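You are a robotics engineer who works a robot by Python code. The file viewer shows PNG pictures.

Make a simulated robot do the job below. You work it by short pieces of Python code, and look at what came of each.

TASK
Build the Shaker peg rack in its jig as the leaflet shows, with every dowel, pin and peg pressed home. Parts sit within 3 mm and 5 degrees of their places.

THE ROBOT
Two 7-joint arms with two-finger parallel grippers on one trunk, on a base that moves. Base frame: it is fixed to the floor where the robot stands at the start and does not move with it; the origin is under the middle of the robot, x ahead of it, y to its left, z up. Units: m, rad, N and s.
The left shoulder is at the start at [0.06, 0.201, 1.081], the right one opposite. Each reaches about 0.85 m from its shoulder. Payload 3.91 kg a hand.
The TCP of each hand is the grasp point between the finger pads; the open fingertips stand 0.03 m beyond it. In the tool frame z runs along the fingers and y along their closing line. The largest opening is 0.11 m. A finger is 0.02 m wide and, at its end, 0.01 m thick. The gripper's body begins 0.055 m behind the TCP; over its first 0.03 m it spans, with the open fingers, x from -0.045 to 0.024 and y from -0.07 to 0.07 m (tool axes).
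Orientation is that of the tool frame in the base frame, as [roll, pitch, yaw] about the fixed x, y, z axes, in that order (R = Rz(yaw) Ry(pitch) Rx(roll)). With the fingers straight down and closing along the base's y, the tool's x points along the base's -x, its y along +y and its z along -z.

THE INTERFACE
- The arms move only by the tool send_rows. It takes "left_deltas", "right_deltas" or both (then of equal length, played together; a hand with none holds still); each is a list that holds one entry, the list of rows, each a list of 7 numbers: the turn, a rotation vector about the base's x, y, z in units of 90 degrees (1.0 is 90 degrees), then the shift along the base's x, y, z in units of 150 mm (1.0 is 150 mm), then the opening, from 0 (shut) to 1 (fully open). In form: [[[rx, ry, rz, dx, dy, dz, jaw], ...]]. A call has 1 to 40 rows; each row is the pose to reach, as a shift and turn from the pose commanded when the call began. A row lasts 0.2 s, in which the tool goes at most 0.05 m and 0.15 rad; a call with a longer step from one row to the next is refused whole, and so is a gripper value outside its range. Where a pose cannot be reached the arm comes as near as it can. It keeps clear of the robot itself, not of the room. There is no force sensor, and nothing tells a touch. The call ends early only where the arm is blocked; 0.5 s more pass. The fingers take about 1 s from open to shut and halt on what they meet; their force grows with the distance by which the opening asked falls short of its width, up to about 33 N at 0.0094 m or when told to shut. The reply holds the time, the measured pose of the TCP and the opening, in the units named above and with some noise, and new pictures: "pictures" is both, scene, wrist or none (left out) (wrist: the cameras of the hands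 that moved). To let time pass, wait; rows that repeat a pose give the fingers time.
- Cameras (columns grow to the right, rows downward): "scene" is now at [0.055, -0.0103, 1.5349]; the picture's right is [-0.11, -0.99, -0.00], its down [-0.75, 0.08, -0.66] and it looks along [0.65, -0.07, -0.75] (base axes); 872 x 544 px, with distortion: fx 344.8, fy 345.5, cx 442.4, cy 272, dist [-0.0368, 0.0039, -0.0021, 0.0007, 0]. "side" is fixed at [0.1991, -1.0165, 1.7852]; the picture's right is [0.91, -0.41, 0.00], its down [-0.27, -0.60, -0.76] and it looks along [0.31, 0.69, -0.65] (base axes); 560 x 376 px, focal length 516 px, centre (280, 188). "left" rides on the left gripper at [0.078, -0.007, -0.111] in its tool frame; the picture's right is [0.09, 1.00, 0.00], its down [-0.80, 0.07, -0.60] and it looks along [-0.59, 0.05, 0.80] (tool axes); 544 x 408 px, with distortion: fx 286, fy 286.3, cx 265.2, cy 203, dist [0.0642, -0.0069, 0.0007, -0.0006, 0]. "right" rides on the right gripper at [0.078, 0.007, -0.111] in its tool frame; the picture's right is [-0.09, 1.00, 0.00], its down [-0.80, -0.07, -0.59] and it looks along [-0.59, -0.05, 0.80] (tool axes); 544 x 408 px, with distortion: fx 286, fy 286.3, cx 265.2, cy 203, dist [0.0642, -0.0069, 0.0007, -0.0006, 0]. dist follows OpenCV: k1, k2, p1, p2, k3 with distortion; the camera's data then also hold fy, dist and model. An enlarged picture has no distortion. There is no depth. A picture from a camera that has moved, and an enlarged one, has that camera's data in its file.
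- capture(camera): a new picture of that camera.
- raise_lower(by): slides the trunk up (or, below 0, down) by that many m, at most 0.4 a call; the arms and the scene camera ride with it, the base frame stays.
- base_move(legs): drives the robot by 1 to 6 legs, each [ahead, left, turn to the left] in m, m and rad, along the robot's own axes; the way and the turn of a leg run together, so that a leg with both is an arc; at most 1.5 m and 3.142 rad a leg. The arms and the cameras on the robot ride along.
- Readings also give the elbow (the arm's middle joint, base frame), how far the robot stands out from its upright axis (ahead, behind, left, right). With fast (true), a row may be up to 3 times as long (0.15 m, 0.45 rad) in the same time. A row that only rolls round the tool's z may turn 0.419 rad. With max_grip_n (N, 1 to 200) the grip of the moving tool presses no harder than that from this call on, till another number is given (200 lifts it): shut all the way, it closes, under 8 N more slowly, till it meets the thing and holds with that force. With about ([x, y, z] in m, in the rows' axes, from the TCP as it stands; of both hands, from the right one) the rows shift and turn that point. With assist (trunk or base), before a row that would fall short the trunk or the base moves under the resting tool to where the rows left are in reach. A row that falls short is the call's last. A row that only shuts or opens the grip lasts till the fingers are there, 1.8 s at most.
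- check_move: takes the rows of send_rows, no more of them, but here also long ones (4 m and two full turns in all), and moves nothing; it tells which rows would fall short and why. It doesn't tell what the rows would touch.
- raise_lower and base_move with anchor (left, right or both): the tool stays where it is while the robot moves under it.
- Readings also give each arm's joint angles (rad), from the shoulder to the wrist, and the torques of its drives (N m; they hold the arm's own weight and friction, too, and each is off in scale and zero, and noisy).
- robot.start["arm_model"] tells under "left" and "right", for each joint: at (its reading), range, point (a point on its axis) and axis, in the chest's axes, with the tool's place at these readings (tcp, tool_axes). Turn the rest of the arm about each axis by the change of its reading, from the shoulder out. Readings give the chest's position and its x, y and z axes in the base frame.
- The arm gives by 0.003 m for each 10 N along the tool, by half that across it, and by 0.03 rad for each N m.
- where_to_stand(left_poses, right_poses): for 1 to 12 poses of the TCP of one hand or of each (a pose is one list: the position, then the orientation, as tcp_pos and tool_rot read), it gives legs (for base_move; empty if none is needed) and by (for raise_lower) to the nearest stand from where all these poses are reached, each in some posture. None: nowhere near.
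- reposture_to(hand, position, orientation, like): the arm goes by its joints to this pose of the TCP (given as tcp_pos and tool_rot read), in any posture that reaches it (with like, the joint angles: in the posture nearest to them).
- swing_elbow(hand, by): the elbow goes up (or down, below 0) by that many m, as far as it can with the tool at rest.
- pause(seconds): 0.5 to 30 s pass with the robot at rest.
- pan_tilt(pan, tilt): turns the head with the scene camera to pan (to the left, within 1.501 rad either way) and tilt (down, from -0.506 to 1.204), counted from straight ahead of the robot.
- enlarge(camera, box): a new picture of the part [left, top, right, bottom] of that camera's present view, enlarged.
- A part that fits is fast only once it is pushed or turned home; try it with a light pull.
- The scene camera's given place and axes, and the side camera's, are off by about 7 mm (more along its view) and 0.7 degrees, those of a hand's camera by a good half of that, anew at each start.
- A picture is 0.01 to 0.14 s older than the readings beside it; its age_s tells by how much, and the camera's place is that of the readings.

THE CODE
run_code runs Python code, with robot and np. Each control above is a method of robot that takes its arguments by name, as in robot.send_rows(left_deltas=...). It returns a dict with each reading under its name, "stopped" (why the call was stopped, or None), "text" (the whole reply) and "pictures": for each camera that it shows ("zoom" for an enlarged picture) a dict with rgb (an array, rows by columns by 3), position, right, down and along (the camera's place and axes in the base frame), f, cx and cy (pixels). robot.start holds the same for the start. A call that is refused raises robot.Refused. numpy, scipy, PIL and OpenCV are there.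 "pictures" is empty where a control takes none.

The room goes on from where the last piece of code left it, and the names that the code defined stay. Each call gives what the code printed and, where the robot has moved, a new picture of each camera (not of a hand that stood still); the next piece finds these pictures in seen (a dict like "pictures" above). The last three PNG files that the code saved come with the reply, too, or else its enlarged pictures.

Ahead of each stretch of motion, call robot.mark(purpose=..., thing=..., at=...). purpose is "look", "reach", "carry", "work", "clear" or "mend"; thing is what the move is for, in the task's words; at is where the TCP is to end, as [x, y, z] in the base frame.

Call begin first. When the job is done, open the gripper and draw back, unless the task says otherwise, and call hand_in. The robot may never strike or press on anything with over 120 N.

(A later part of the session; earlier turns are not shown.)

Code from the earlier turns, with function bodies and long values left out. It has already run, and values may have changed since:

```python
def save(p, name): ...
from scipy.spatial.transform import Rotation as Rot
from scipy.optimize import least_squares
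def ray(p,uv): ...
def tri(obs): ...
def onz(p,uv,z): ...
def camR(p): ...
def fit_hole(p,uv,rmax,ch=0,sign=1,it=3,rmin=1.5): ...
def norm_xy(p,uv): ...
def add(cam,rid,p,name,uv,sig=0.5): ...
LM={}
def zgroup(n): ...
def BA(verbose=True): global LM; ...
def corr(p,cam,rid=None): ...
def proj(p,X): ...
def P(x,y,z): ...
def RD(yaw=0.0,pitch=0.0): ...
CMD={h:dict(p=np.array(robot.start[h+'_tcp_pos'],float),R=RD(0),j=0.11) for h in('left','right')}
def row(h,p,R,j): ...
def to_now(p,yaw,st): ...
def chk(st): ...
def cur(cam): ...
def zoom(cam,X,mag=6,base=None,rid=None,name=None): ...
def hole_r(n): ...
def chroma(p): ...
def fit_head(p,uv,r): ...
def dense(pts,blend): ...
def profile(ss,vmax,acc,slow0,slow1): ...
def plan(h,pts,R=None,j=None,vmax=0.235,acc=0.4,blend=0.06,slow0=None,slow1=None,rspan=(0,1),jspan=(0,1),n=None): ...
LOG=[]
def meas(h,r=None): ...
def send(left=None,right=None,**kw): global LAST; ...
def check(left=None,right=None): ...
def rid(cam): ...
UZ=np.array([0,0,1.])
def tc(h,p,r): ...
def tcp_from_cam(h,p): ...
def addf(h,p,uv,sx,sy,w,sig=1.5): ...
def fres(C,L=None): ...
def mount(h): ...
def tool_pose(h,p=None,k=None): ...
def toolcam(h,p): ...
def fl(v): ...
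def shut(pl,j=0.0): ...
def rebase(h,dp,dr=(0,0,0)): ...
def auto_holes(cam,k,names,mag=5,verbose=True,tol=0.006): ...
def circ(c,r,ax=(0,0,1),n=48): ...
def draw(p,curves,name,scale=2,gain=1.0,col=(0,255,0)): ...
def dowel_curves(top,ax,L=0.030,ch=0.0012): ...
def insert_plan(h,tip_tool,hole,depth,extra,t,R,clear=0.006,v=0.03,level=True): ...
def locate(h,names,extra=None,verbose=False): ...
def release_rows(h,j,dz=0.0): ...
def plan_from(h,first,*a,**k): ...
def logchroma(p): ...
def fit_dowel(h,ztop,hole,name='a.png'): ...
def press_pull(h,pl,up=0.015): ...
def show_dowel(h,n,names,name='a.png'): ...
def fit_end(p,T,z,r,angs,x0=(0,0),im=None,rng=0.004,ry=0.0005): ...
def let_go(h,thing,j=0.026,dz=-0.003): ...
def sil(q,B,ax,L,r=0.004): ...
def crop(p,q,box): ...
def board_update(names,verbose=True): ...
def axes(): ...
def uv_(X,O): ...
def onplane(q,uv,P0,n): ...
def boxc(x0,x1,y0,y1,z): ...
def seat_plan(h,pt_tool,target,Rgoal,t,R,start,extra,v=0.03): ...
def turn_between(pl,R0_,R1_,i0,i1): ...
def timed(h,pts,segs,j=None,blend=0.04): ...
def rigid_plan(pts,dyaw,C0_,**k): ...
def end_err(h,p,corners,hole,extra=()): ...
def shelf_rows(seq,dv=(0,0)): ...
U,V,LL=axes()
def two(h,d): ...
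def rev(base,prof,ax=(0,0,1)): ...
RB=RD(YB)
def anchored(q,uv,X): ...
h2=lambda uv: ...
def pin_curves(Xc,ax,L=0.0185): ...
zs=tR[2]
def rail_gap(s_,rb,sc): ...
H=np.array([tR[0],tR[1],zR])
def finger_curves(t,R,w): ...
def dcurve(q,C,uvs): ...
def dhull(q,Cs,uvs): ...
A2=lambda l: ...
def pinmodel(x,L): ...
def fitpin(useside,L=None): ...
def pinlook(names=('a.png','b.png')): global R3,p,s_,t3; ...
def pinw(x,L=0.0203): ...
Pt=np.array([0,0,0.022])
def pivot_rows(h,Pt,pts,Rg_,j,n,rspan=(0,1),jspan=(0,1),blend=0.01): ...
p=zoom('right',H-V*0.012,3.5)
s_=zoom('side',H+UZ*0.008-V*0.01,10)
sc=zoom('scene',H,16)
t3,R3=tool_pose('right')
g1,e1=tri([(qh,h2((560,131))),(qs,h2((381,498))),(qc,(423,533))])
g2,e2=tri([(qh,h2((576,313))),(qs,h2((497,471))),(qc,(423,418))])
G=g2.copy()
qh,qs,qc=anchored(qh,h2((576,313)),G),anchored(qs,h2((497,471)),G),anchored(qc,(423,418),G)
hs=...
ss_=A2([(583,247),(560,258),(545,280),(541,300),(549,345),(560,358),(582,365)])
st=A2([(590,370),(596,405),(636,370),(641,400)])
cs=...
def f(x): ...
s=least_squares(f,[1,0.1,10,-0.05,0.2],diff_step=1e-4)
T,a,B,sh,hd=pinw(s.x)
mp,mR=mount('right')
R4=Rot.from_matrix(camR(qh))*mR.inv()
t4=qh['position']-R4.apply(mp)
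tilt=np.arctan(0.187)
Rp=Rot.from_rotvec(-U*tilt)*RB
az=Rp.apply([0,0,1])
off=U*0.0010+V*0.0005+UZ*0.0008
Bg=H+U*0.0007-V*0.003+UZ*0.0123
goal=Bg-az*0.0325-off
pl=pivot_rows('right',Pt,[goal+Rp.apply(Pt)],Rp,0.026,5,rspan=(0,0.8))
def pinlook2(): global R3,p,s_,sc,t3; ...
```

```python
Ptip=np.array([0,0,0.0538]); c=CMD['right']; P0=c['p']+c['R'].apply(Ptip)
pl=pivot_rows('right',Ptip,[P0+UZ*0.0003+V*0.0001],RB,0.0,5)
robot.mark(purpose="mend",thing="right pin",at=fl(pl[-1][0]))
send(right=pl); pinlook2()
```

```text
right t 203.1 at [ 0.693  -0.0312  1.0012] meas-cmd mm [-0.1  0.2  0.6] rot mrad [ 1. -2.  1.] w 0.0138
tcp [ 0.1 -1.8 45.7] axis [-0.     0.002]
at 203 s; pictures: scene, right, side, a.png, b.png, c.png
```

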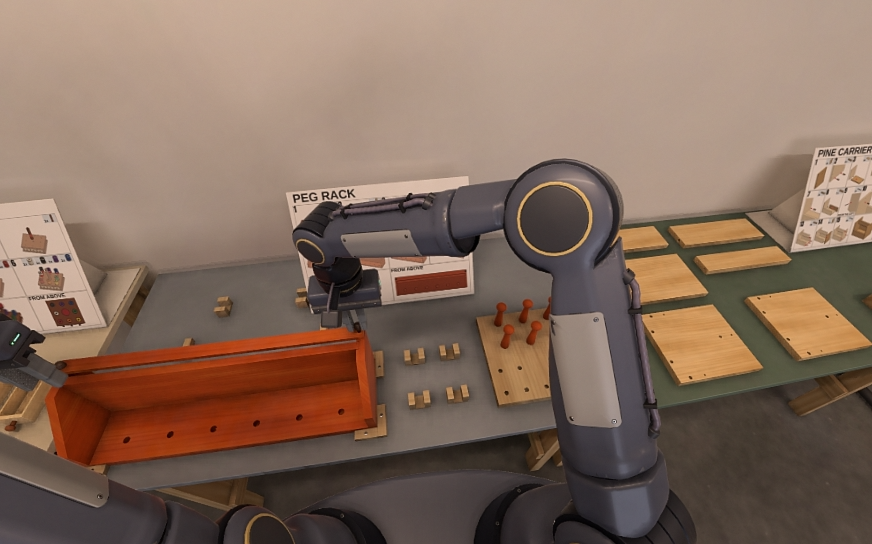

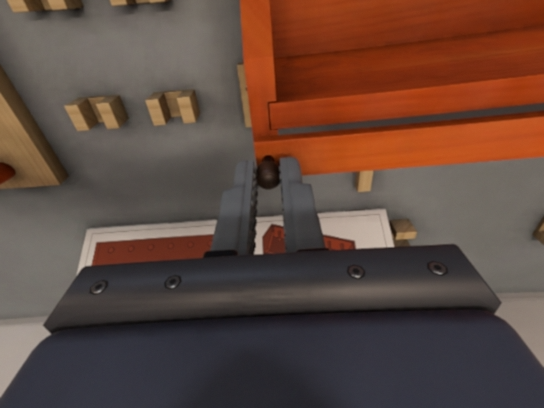

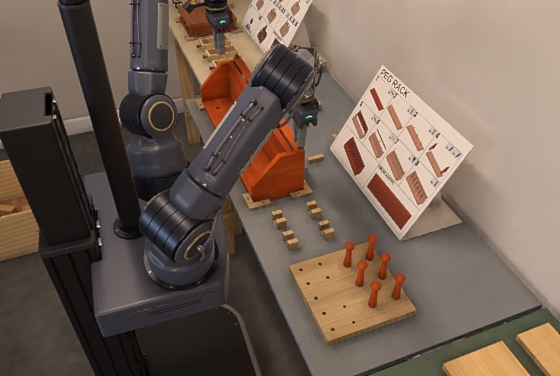

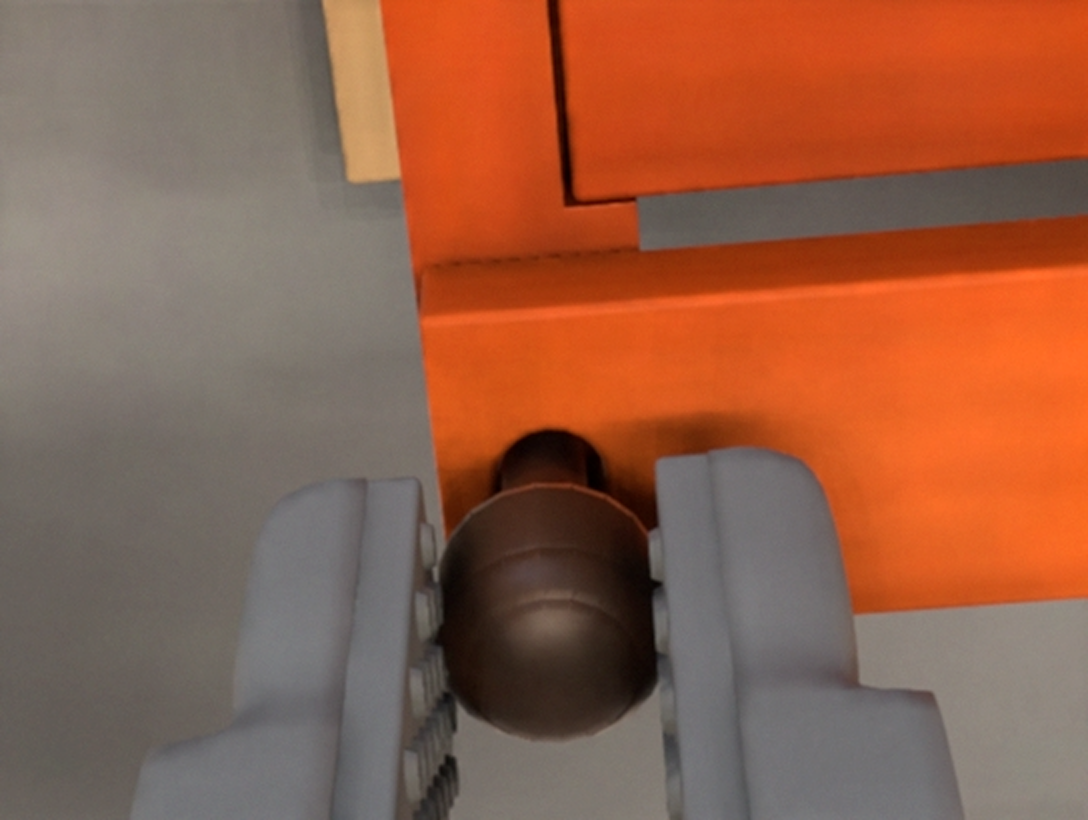

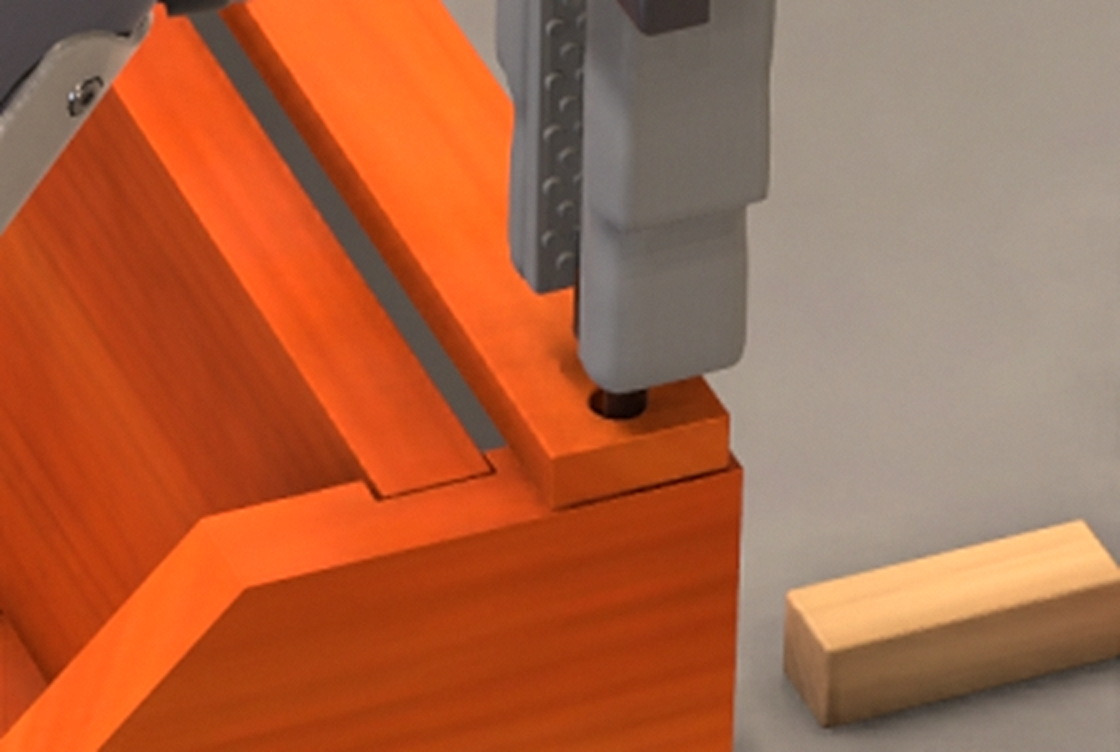

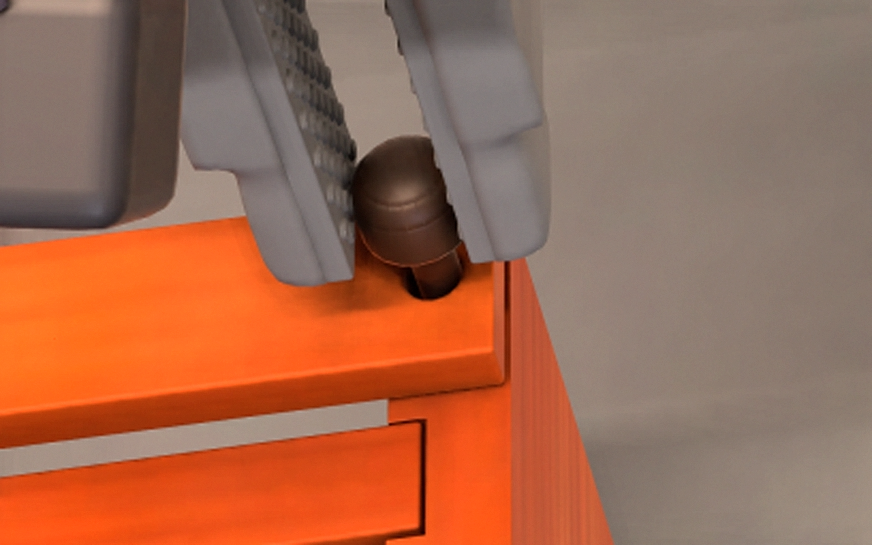

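```python
c=CMD['right']; goal=c['p']+V*0.0008-UZ*0.0065
robot.mark(purpose="work",thing="right pin",at=fl(goal))
send(right=plan('right',[c['p']+V*0.0008-UZ*0.001,goal],vmax=0.015,acc=0.06,blend=0.001)); pinlook2()
print([ (r['t'],np.round(r['right_joint torques'],2).tolist()) for r in LOG[-3:]])
```

```text
right t 204.2 at [ 0.6943 -0.0307  0.9974] meas-cmd mm [0.4 0.7 3.3] rot mrad [ 2. -0.  1.] w 0.0138
tcp [ 0.   0.5 41. ] axis [ 0.001 -0.   ]
[(201.6, [-4.26, -14.58, 2.58, -5.1, -0.07, -0.01, 0.08]), (203.1, [-4.61, -14.73, 2.61, -5.25, -0.14, -0.13, 0.1]), (204.2, [-3.28, -12.98, 1.73, -4.18, -0.17, -0.18, 0.06])]
at 204 s; pictures: scene, right, side, a.png, b.png, c.png
```

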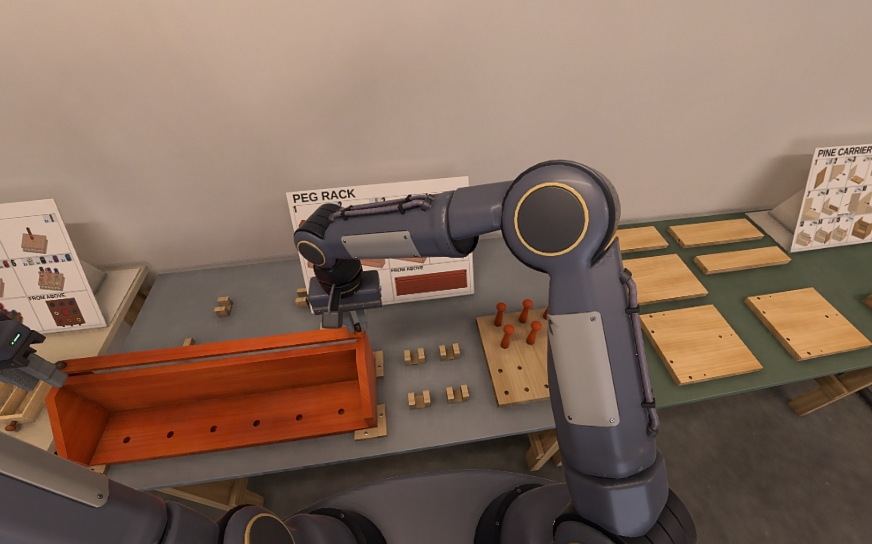

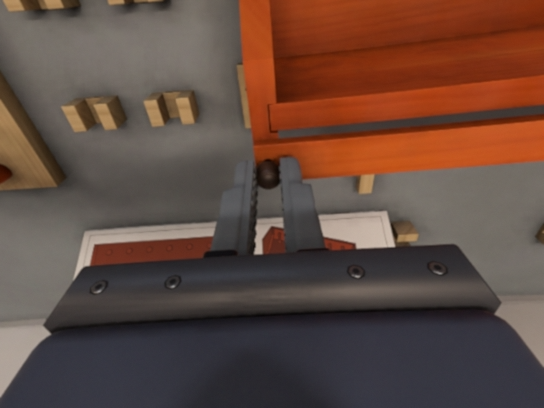

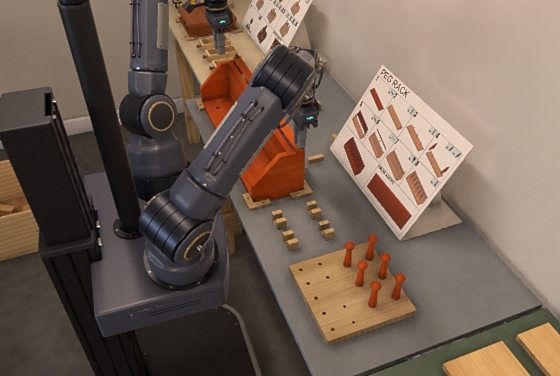

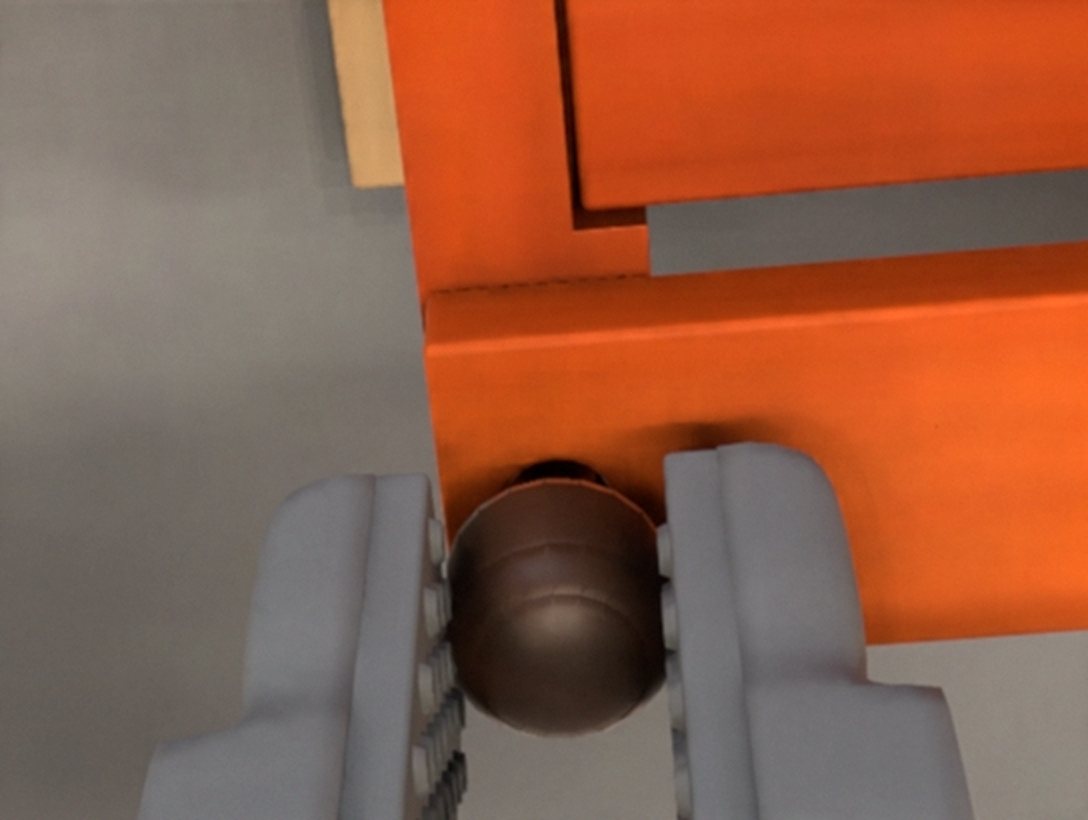

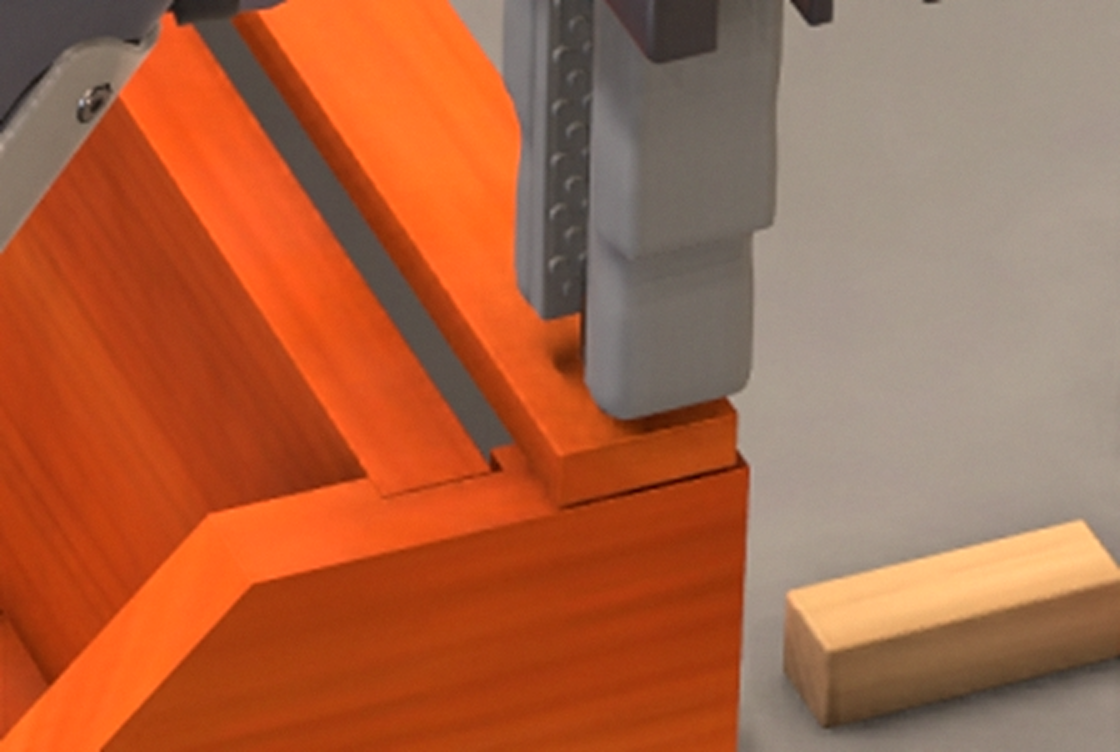

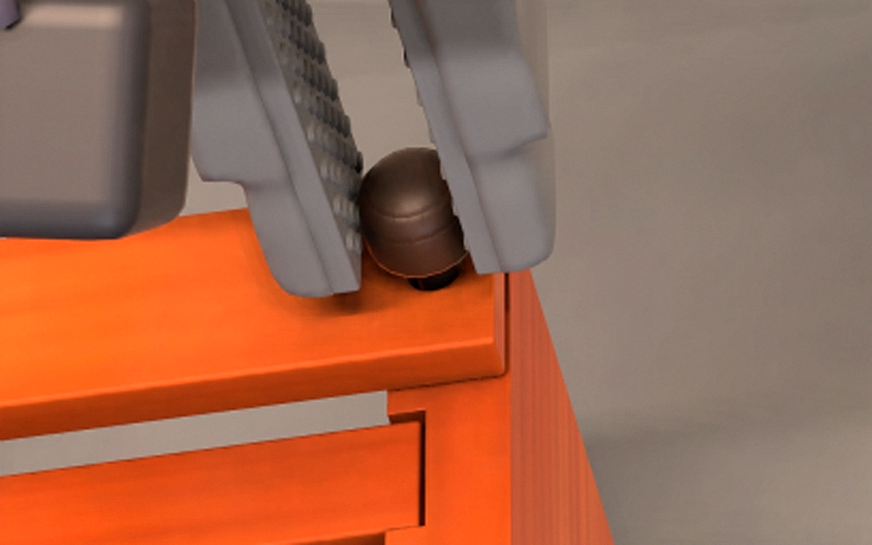

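```python
for r in LOG[-32:]:
    print(r['t'],'L',np.round(r['left_tcp_pos'],4),r['left_gripper_width'],np.round(r['left_joint torques'][:4],1),'R',np.round(r['right_tcp_pos'],4),r['right_gripper_width'],np.round(r['right_joint torques'][:4],1))
print(CMD['right']['p'])
```

```text
130.3 L [0.6478 0.5127 0.8949] 0.0399 [ -3.6 -18.3  -0.2  -5. ] R [ 0.6204 -0.0275  0.8923] 0.0395 [ -3.3 -12.5   2.1  -4. ]
136.4 L [0.8471 0.1489 0.8788] 0.0157 [ -6.2 -17.8   1.6  -4.6] R [ 0.8178 -0.3135  0.8767] 0.0158 [ -7.9 -17.2   5.3  -3.5]
140.4 L [0.693  0.4744 1.0306] 0.0157 [ -3.6 -17.7   1.5  -7.1] R [0.6691 0.0109 1.0303] 0.0158 [ -5.5 -16.8   4.7  -6.1]
142.9 L [0.6921 0.4701 1.0178] 0.0157 [ -4.6 -17.3   1.3  -6.3] R [0.6689 0.0071 1.0164] 0.0158 [ -5.3 -16.8   5.5  -5.9]
145.8 L [0.6929 0.4704 0.9043] 0.0157 [ -4.5 -18.9   1.3  -4.9] R [0.6705 0.0074 0.9032] 0.0158 [ -6.  -17.5   5.5  -5.2]
147.1 L [0.6918 0.4703 0.8968] 0.0157 [-1.2 -3.1  1.   1.7] R [0.669  0.0073 0.8945] 0.0158 [-3.4 -3.8 -0.4  0.1]
149.0 L [0.6937 0.47   0.8953] 0.04 [ -3.8 -18.1   0.9  -5.4] R [0.6688 0.0058 0.8931] 0.0401 [ -4.4 -17.2   3.7  -3.7]
153.1 L [0.8209 0.4466 0.8474] 0.0249 [ -5.5 -22.    0.6  -6. ] R [0.8009 0.0248 0.8479] 0.0248 [ -5.5 -20.8   3.   -4.4]
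155.8 L [0.7178 0.4502 0.9844] 0.0249 [ -3.5 -17.7   1.1  -6. ] R [0.6971 0.0305 0.9828] 0.0248 [ -4.6 -17.1   3.8  -5. ]
156.6 L [0.7171 0.4509 0.9793] 0.0249 [ -4.  -16.1   1.   -5.9] R [0.6966 0.03   0.9804] 0.0248 [ -3.8 -15.6   3.1  -3.8]
157.3 L [0.7171 0.4522 0.98  ] 0.0249 [ -3.2 -17.3   1.   -5.7] R [0.6981 0.0288 0.9792] 0.0248 [ -5.1 -17.9   3.7  -4.3]
158.4 L [0.7169 0.4524 0.9797] 0.042 [ -3.8 -17.3   0.9  -6.4] R [0.6978 0.0288 0.9794] 0.0421 [ -4.6 -17.8   4.1  -4.5]
165.8 L [ 0.6119 -0.4414  0.8562] 0.0135 [ -3.2 -22.1   1.   -5.2] R [ 0.4984 -0.6576  1.1008] 0.0323 [ -1.6 -10.2   1.2  -6.4]
172.4 L [0.7227 0.5107 1.0249] 0.0134 [ -4.2 -18.9  -0.   -6.2] R [ 0.499  -0.6573  1.1006] 0.0323 [ -1.4 -10.4   1.2  -6.3]
174.8 L [0.7208 0.513  0.9863] 0.0135 [-0.2 -8.2 -0.1 -1.1] R [ 0.4982 -0.6582  1.1012] 0.0323 [ -1.3 -11.    1.3  -6.5]
175.6 L [0.7183 0.5147 0.9898] 0.0134 [ -4.2 -19.5   0.   -6.9] R [ 0.5006 -0.6573  1.101 ] 0.0323 [ -1.3 -10.9   1.4  -6.3]
176.3 L [0.7203 0.513  0.9868] 0.0134 [ -3.2 -12.6   0.1  -3.1] R [ 0.4996 -0.6588  1.1   ] 0.0323 [ -1.7 -10.    1.4  -6.3]
177.0 L [0.7203 0.5127 0.9869] 0.0337 [ -3.6 -19.4   0.3  -6.2] R [ 0.4997 -0.6566  1.1012] 0.0323 [ -1.3 -10.9   1.2  -6.2]
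180.5 L [0.6416 0.4396 1.0588] 0.0337 [ -2.5 -12.6   0.8  -6.3] R [ 0.61   -0.4815  0.8569] 0.0137 [ -4.6 -11.4   2.1  -2.1]
184.8 L [0.6403 0.4408 1.0603] 0.0337 [ -2.7 -12.6   0.9  -6.1] R [ 0.6954 -0.0318  1.0267] 0.0137 [ -4.1 -15.8   3.2  -5.6]
187.3 L [0.6406 0.4407 1.0601] 0.0337 [ -2.7 -12.4   0.8  -6.4] R [ 0.6949 -0.0309  0.9865] 0.0132 [-3.3 -3.5  0.8  0.8]
188.6 L [0.6405 0.4407 1.0605] 0.0337 [ -2.6 -12.4   0.7  -6.5] R [ 0.6964 -0.0303  0.9884] 0.0132 [ -2.9 -10.2   1.   -4. ]
190.7 L [0.6417 0.4412 1.0601] 0.0337 [ -2.5 -12.6   0.8  -6.2] R [ 0.6575 -0.0404  0.9796] 0.0132 [ -4.4 -15.1   2.8  -5.1]
192.1 L [0.6417 0.4412 1.0601] 0.0337 [ -2.6 -12.9   0.7  -6.2] R [ 0.6712 -0.043   0.9799] 0.0132 [ -4.3 -15.2   3.2  -5.5]
195.0 L [0.6416 0.4412 1.06  ] 0.0337 [ -2.6 -12.9   0.8  -6.1] R [ 0.6782 -0.0292  0.9955] 0.0132 [ -3.  -12.3   0.9  -5.4]
195.7 L [0.6418 0.4413 1.0599] 0.0337 [ -2.6 -12.8   0.8  -6.1] R [ 0.6799 -0.0295  0.9887] 0.0132 [ -3.1 -12.8   0.5  -5. ]
196.4 L [0.6415 0.4413 1.0602] 0.0337 [ -2.6 -12.3   0.7  -6.2] R [ 0.6803 -0.0304  0.9869] 0.0132 [ -2.8 -10.6   0.1  -4.3]
197.3 L [0.6417 0.4413 1.06  ] 0.0337 [ -2.8 -13.3   0.9  -5.9] R [ 0.6809 -0.0292  0.9864] 0.0194 [ -2.6 -11.5   0.6  -3.9]
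199.6 L [0.6418 0.4412 1.06  ] 0.0337 [ -2.5 -12.7   0.7  -6.3] R [ 0.6895 -0.0287  1.0133] 0.0343 [ -4.6 -14.9   3.   -5.6]
201.6 L [0.6417 0.4412 1.06  ] 0.0337 [ -2.5 -13.    0.8  -6.2] R [ 0.6838 -0.0297  1.0008] 0.0138 [ -4.3 -14.6   2.6  -5.1]
203.1 L [0.6415 0.4412 1.0601] 0.0337 [ -2.6 -12.2   0.8  -6.3] R [ 0.693  -0.0312  1.0012] 0.0138 [ -4.6 -14.7   2.6  -5.2]
204.2 L [0.6415 0.4412 1.06  ] 0.0337 [ -2.6 -12.6   0.8  -6.3] R [ 0.6943 -0.0307  0.9974] 0.0138 [ -3.3 -13.    1.7  -4.2]
[ 0.6939 -0.0314  0.9941]
at 204 s; pictures: none, as the robot has not moved
```

```python
c=CMD['right']; goal=c['p']-V*0.0006; goal[2]=0.9785
robot.mark(purpose="work",thing="right pin",at=fl([goal[0],goal[1],0.989]))
pl=plan('right',[c['p']-V*0.0006-UZ*0.002,goal],vmax=0.02,acc=0.08,blend=0.001)
send(right=pl+[pl[-1]]); pinlook2()
print([ (r['t'],np.round(r['right_joint torques'],2).tolist()) for r in LOG[-2:]])
```

```text
right t 205.8 at [ 0.6934 -0.0308  0.9877] meas-cmd mm [0.1 0.6 9.2] rot mrad [-2. -7.  2.] w 0.0138
tcp [ 0.1 -0.2 32.3] axis [-0.001  0.004]
[(204.2, [-3.28, -12.98, 1.73, -4.18, -0.17, -0.18, 0.06]), (205.8, [-2.43, -6.44, 0.67, -2.18, -0.03, -1.07, 0.14])]
at 206 s; pictures: scene, right, side, a.png, b.png, c.png
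```

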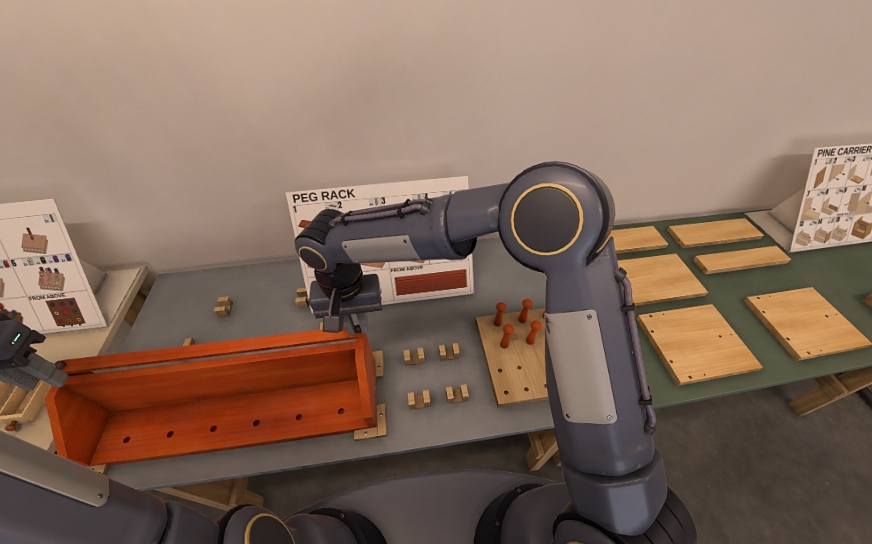

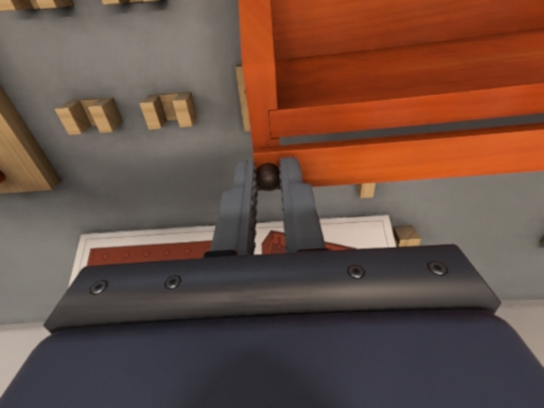

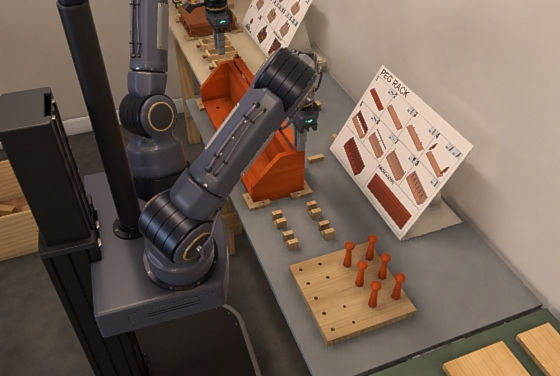

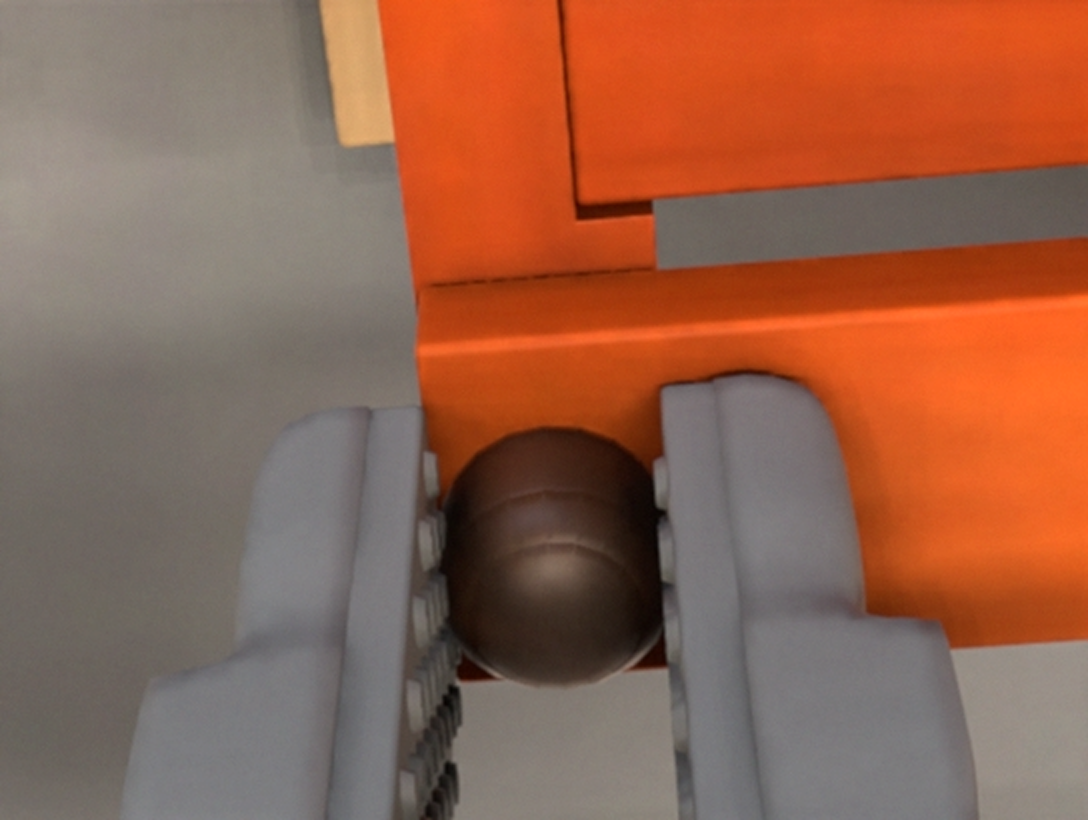

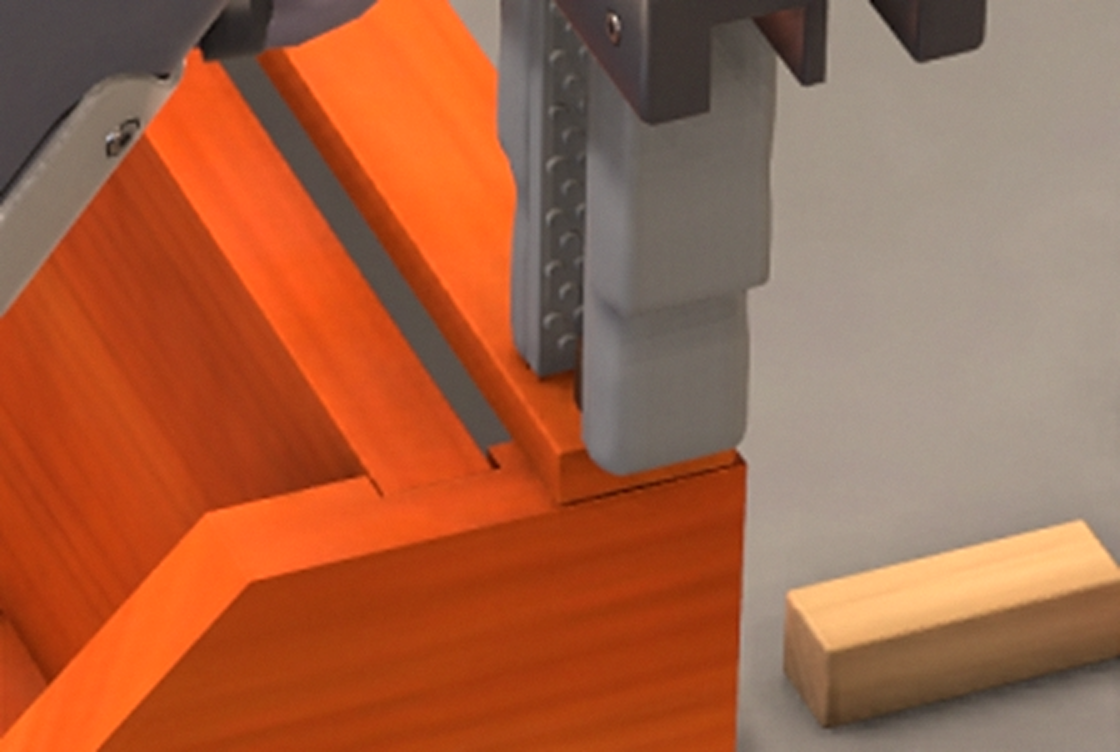

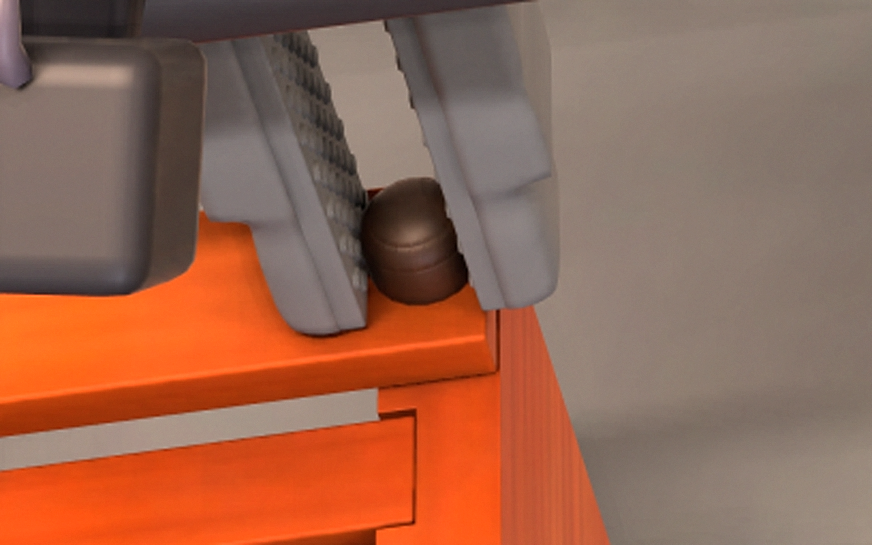

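```python
before=(p,s_,sc)
c=CMD['right']; goal=c['p'].copy(); goal[2]=0.9908
robot.mark(purpose="work",thing="right pin",at=fl(goal))
send(right=plan('right',[goal],vmax=0.04,acc=0.2)); pinlook2()
print([ (r['t'],np.round(r['right_joint torques'],2).tolist()) for r in LOG[-2:]])
```

```text
right t 206.8 at [ 0.6945 -0.0302  0.9905] meas-cmd mm [ 1.2  1.2 -0.3] rot mrad [-1. -6.  1.] w 0.0138
tcp [ 0.3 -0.1 34.6] axis [-0.004  0.004]
[(205.8, [-2.43, -6.44, 0.67, -2.18, -0.03, -1.07, 0.14]), (206.8, [-4.91, -16.6, 3.41, -5.91, 0.07, -0.14, 0.12])]
at 207 s; pictures: scene, side, a.png, b.png, c.png
```

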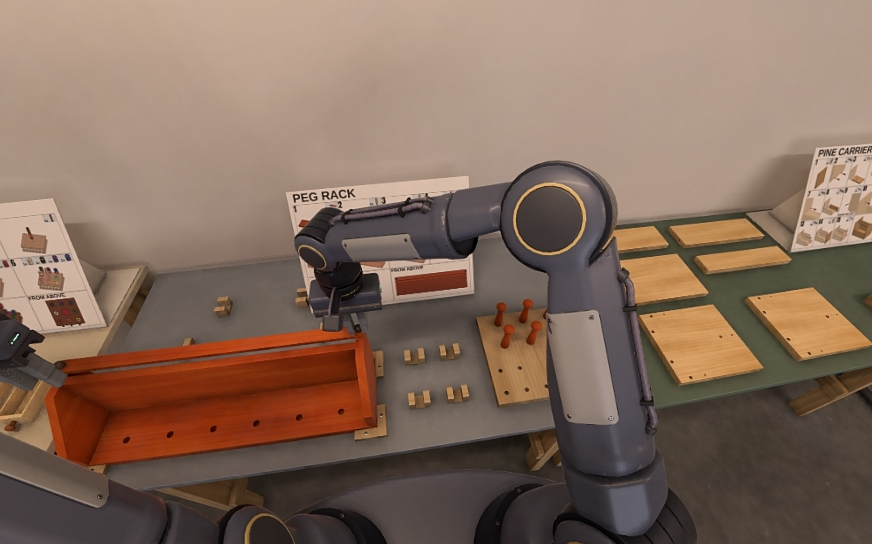

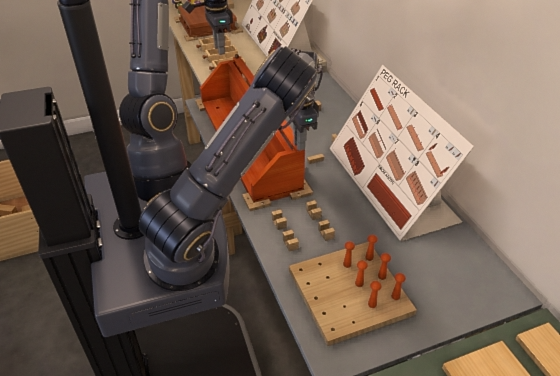

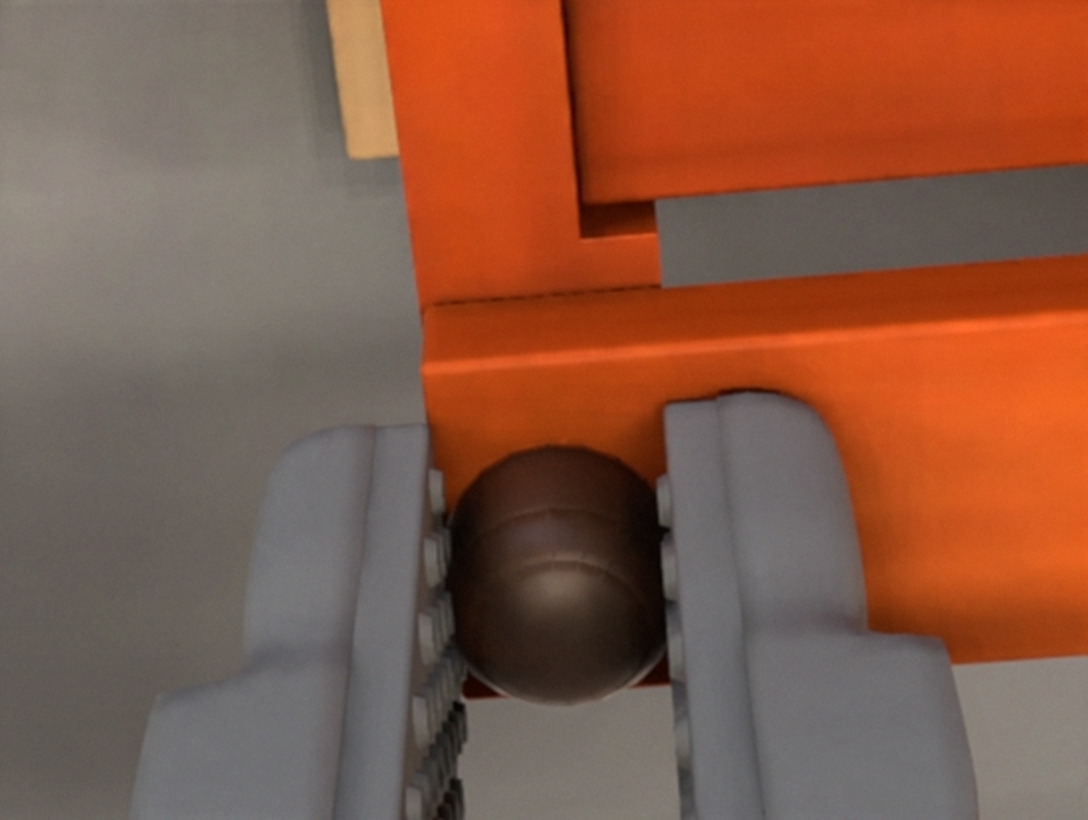

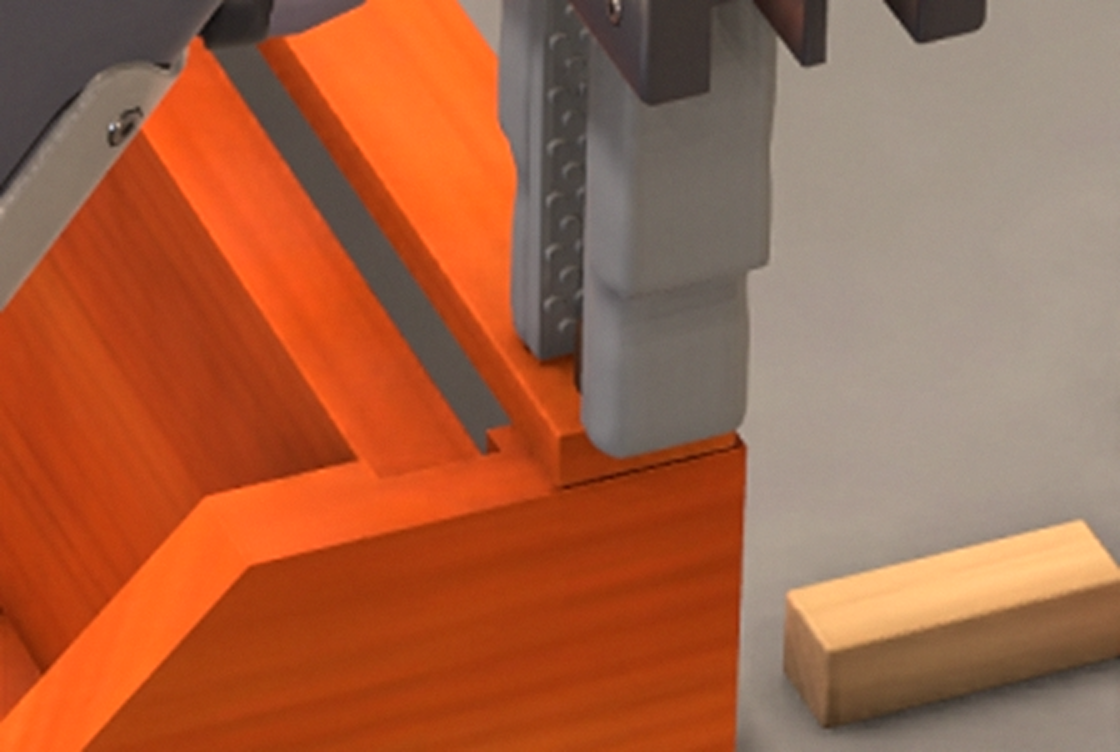

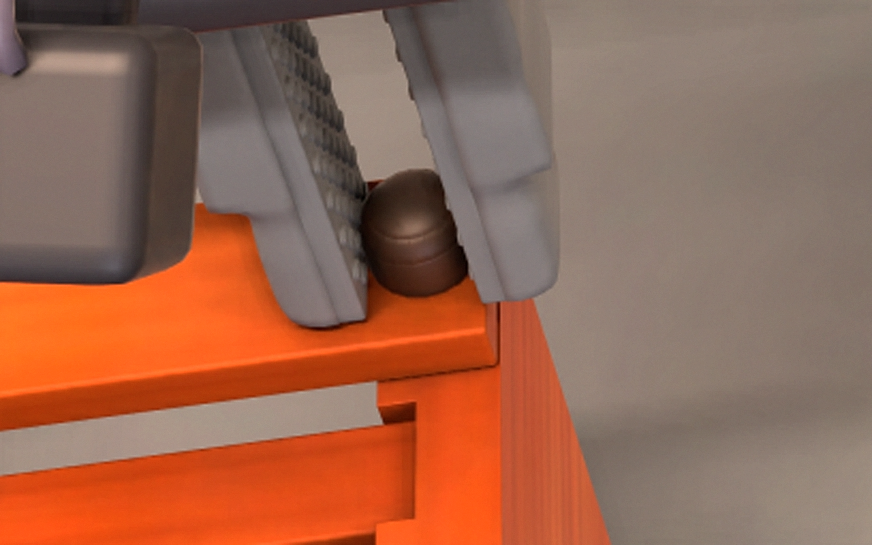

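```python
c=CMD['right']; lo=c['p'].copy(); lo[2]=0.9815; neu=c['p'].copy(); neu[2]=0.9876
robot.mark(purpose="work",thing="right pin",at=fl([lo[0],lo[1],0.9875]))
send(right=plan('right',[lo],vmax=0.04,acc=0.2))
robot.mark(purpose="clear",thing="right pin",at=fl(neu))
send(right=[(neu,RB,0.0),(neu,RB,0.030)])
a=zoom('side',(LM['G2']+LM['G5'])/2-UZ*0.03,5); draw(a,[],'a.png',2,1.0)
b=zoom('scene',(LM['G1']+LM['G5'])/2-UZ*0.03,9); draw(b,[],'b.png',1,1.0)
s_=zoom('side',LM['dR2']+UZ*0.075,4); draw(s_,[],'c.png',2,1.3)
```

```text
right t 207.6 at [ 0.6938 -0.0306  0.9884] meas-cmd mm [0.5 0.8 6.9] rot mrad [ 0. -7.  1.] w 0.0138
right t 208.5 at [ 0.6929 -0.0309  0.9892] meas-cmd mm [-0.4  0.5  1.6] rot mrad [ 0. -7.  1.] w 0.0303
at 209 s; pictures: scene, right, side, a.png, b.png, c.png
```

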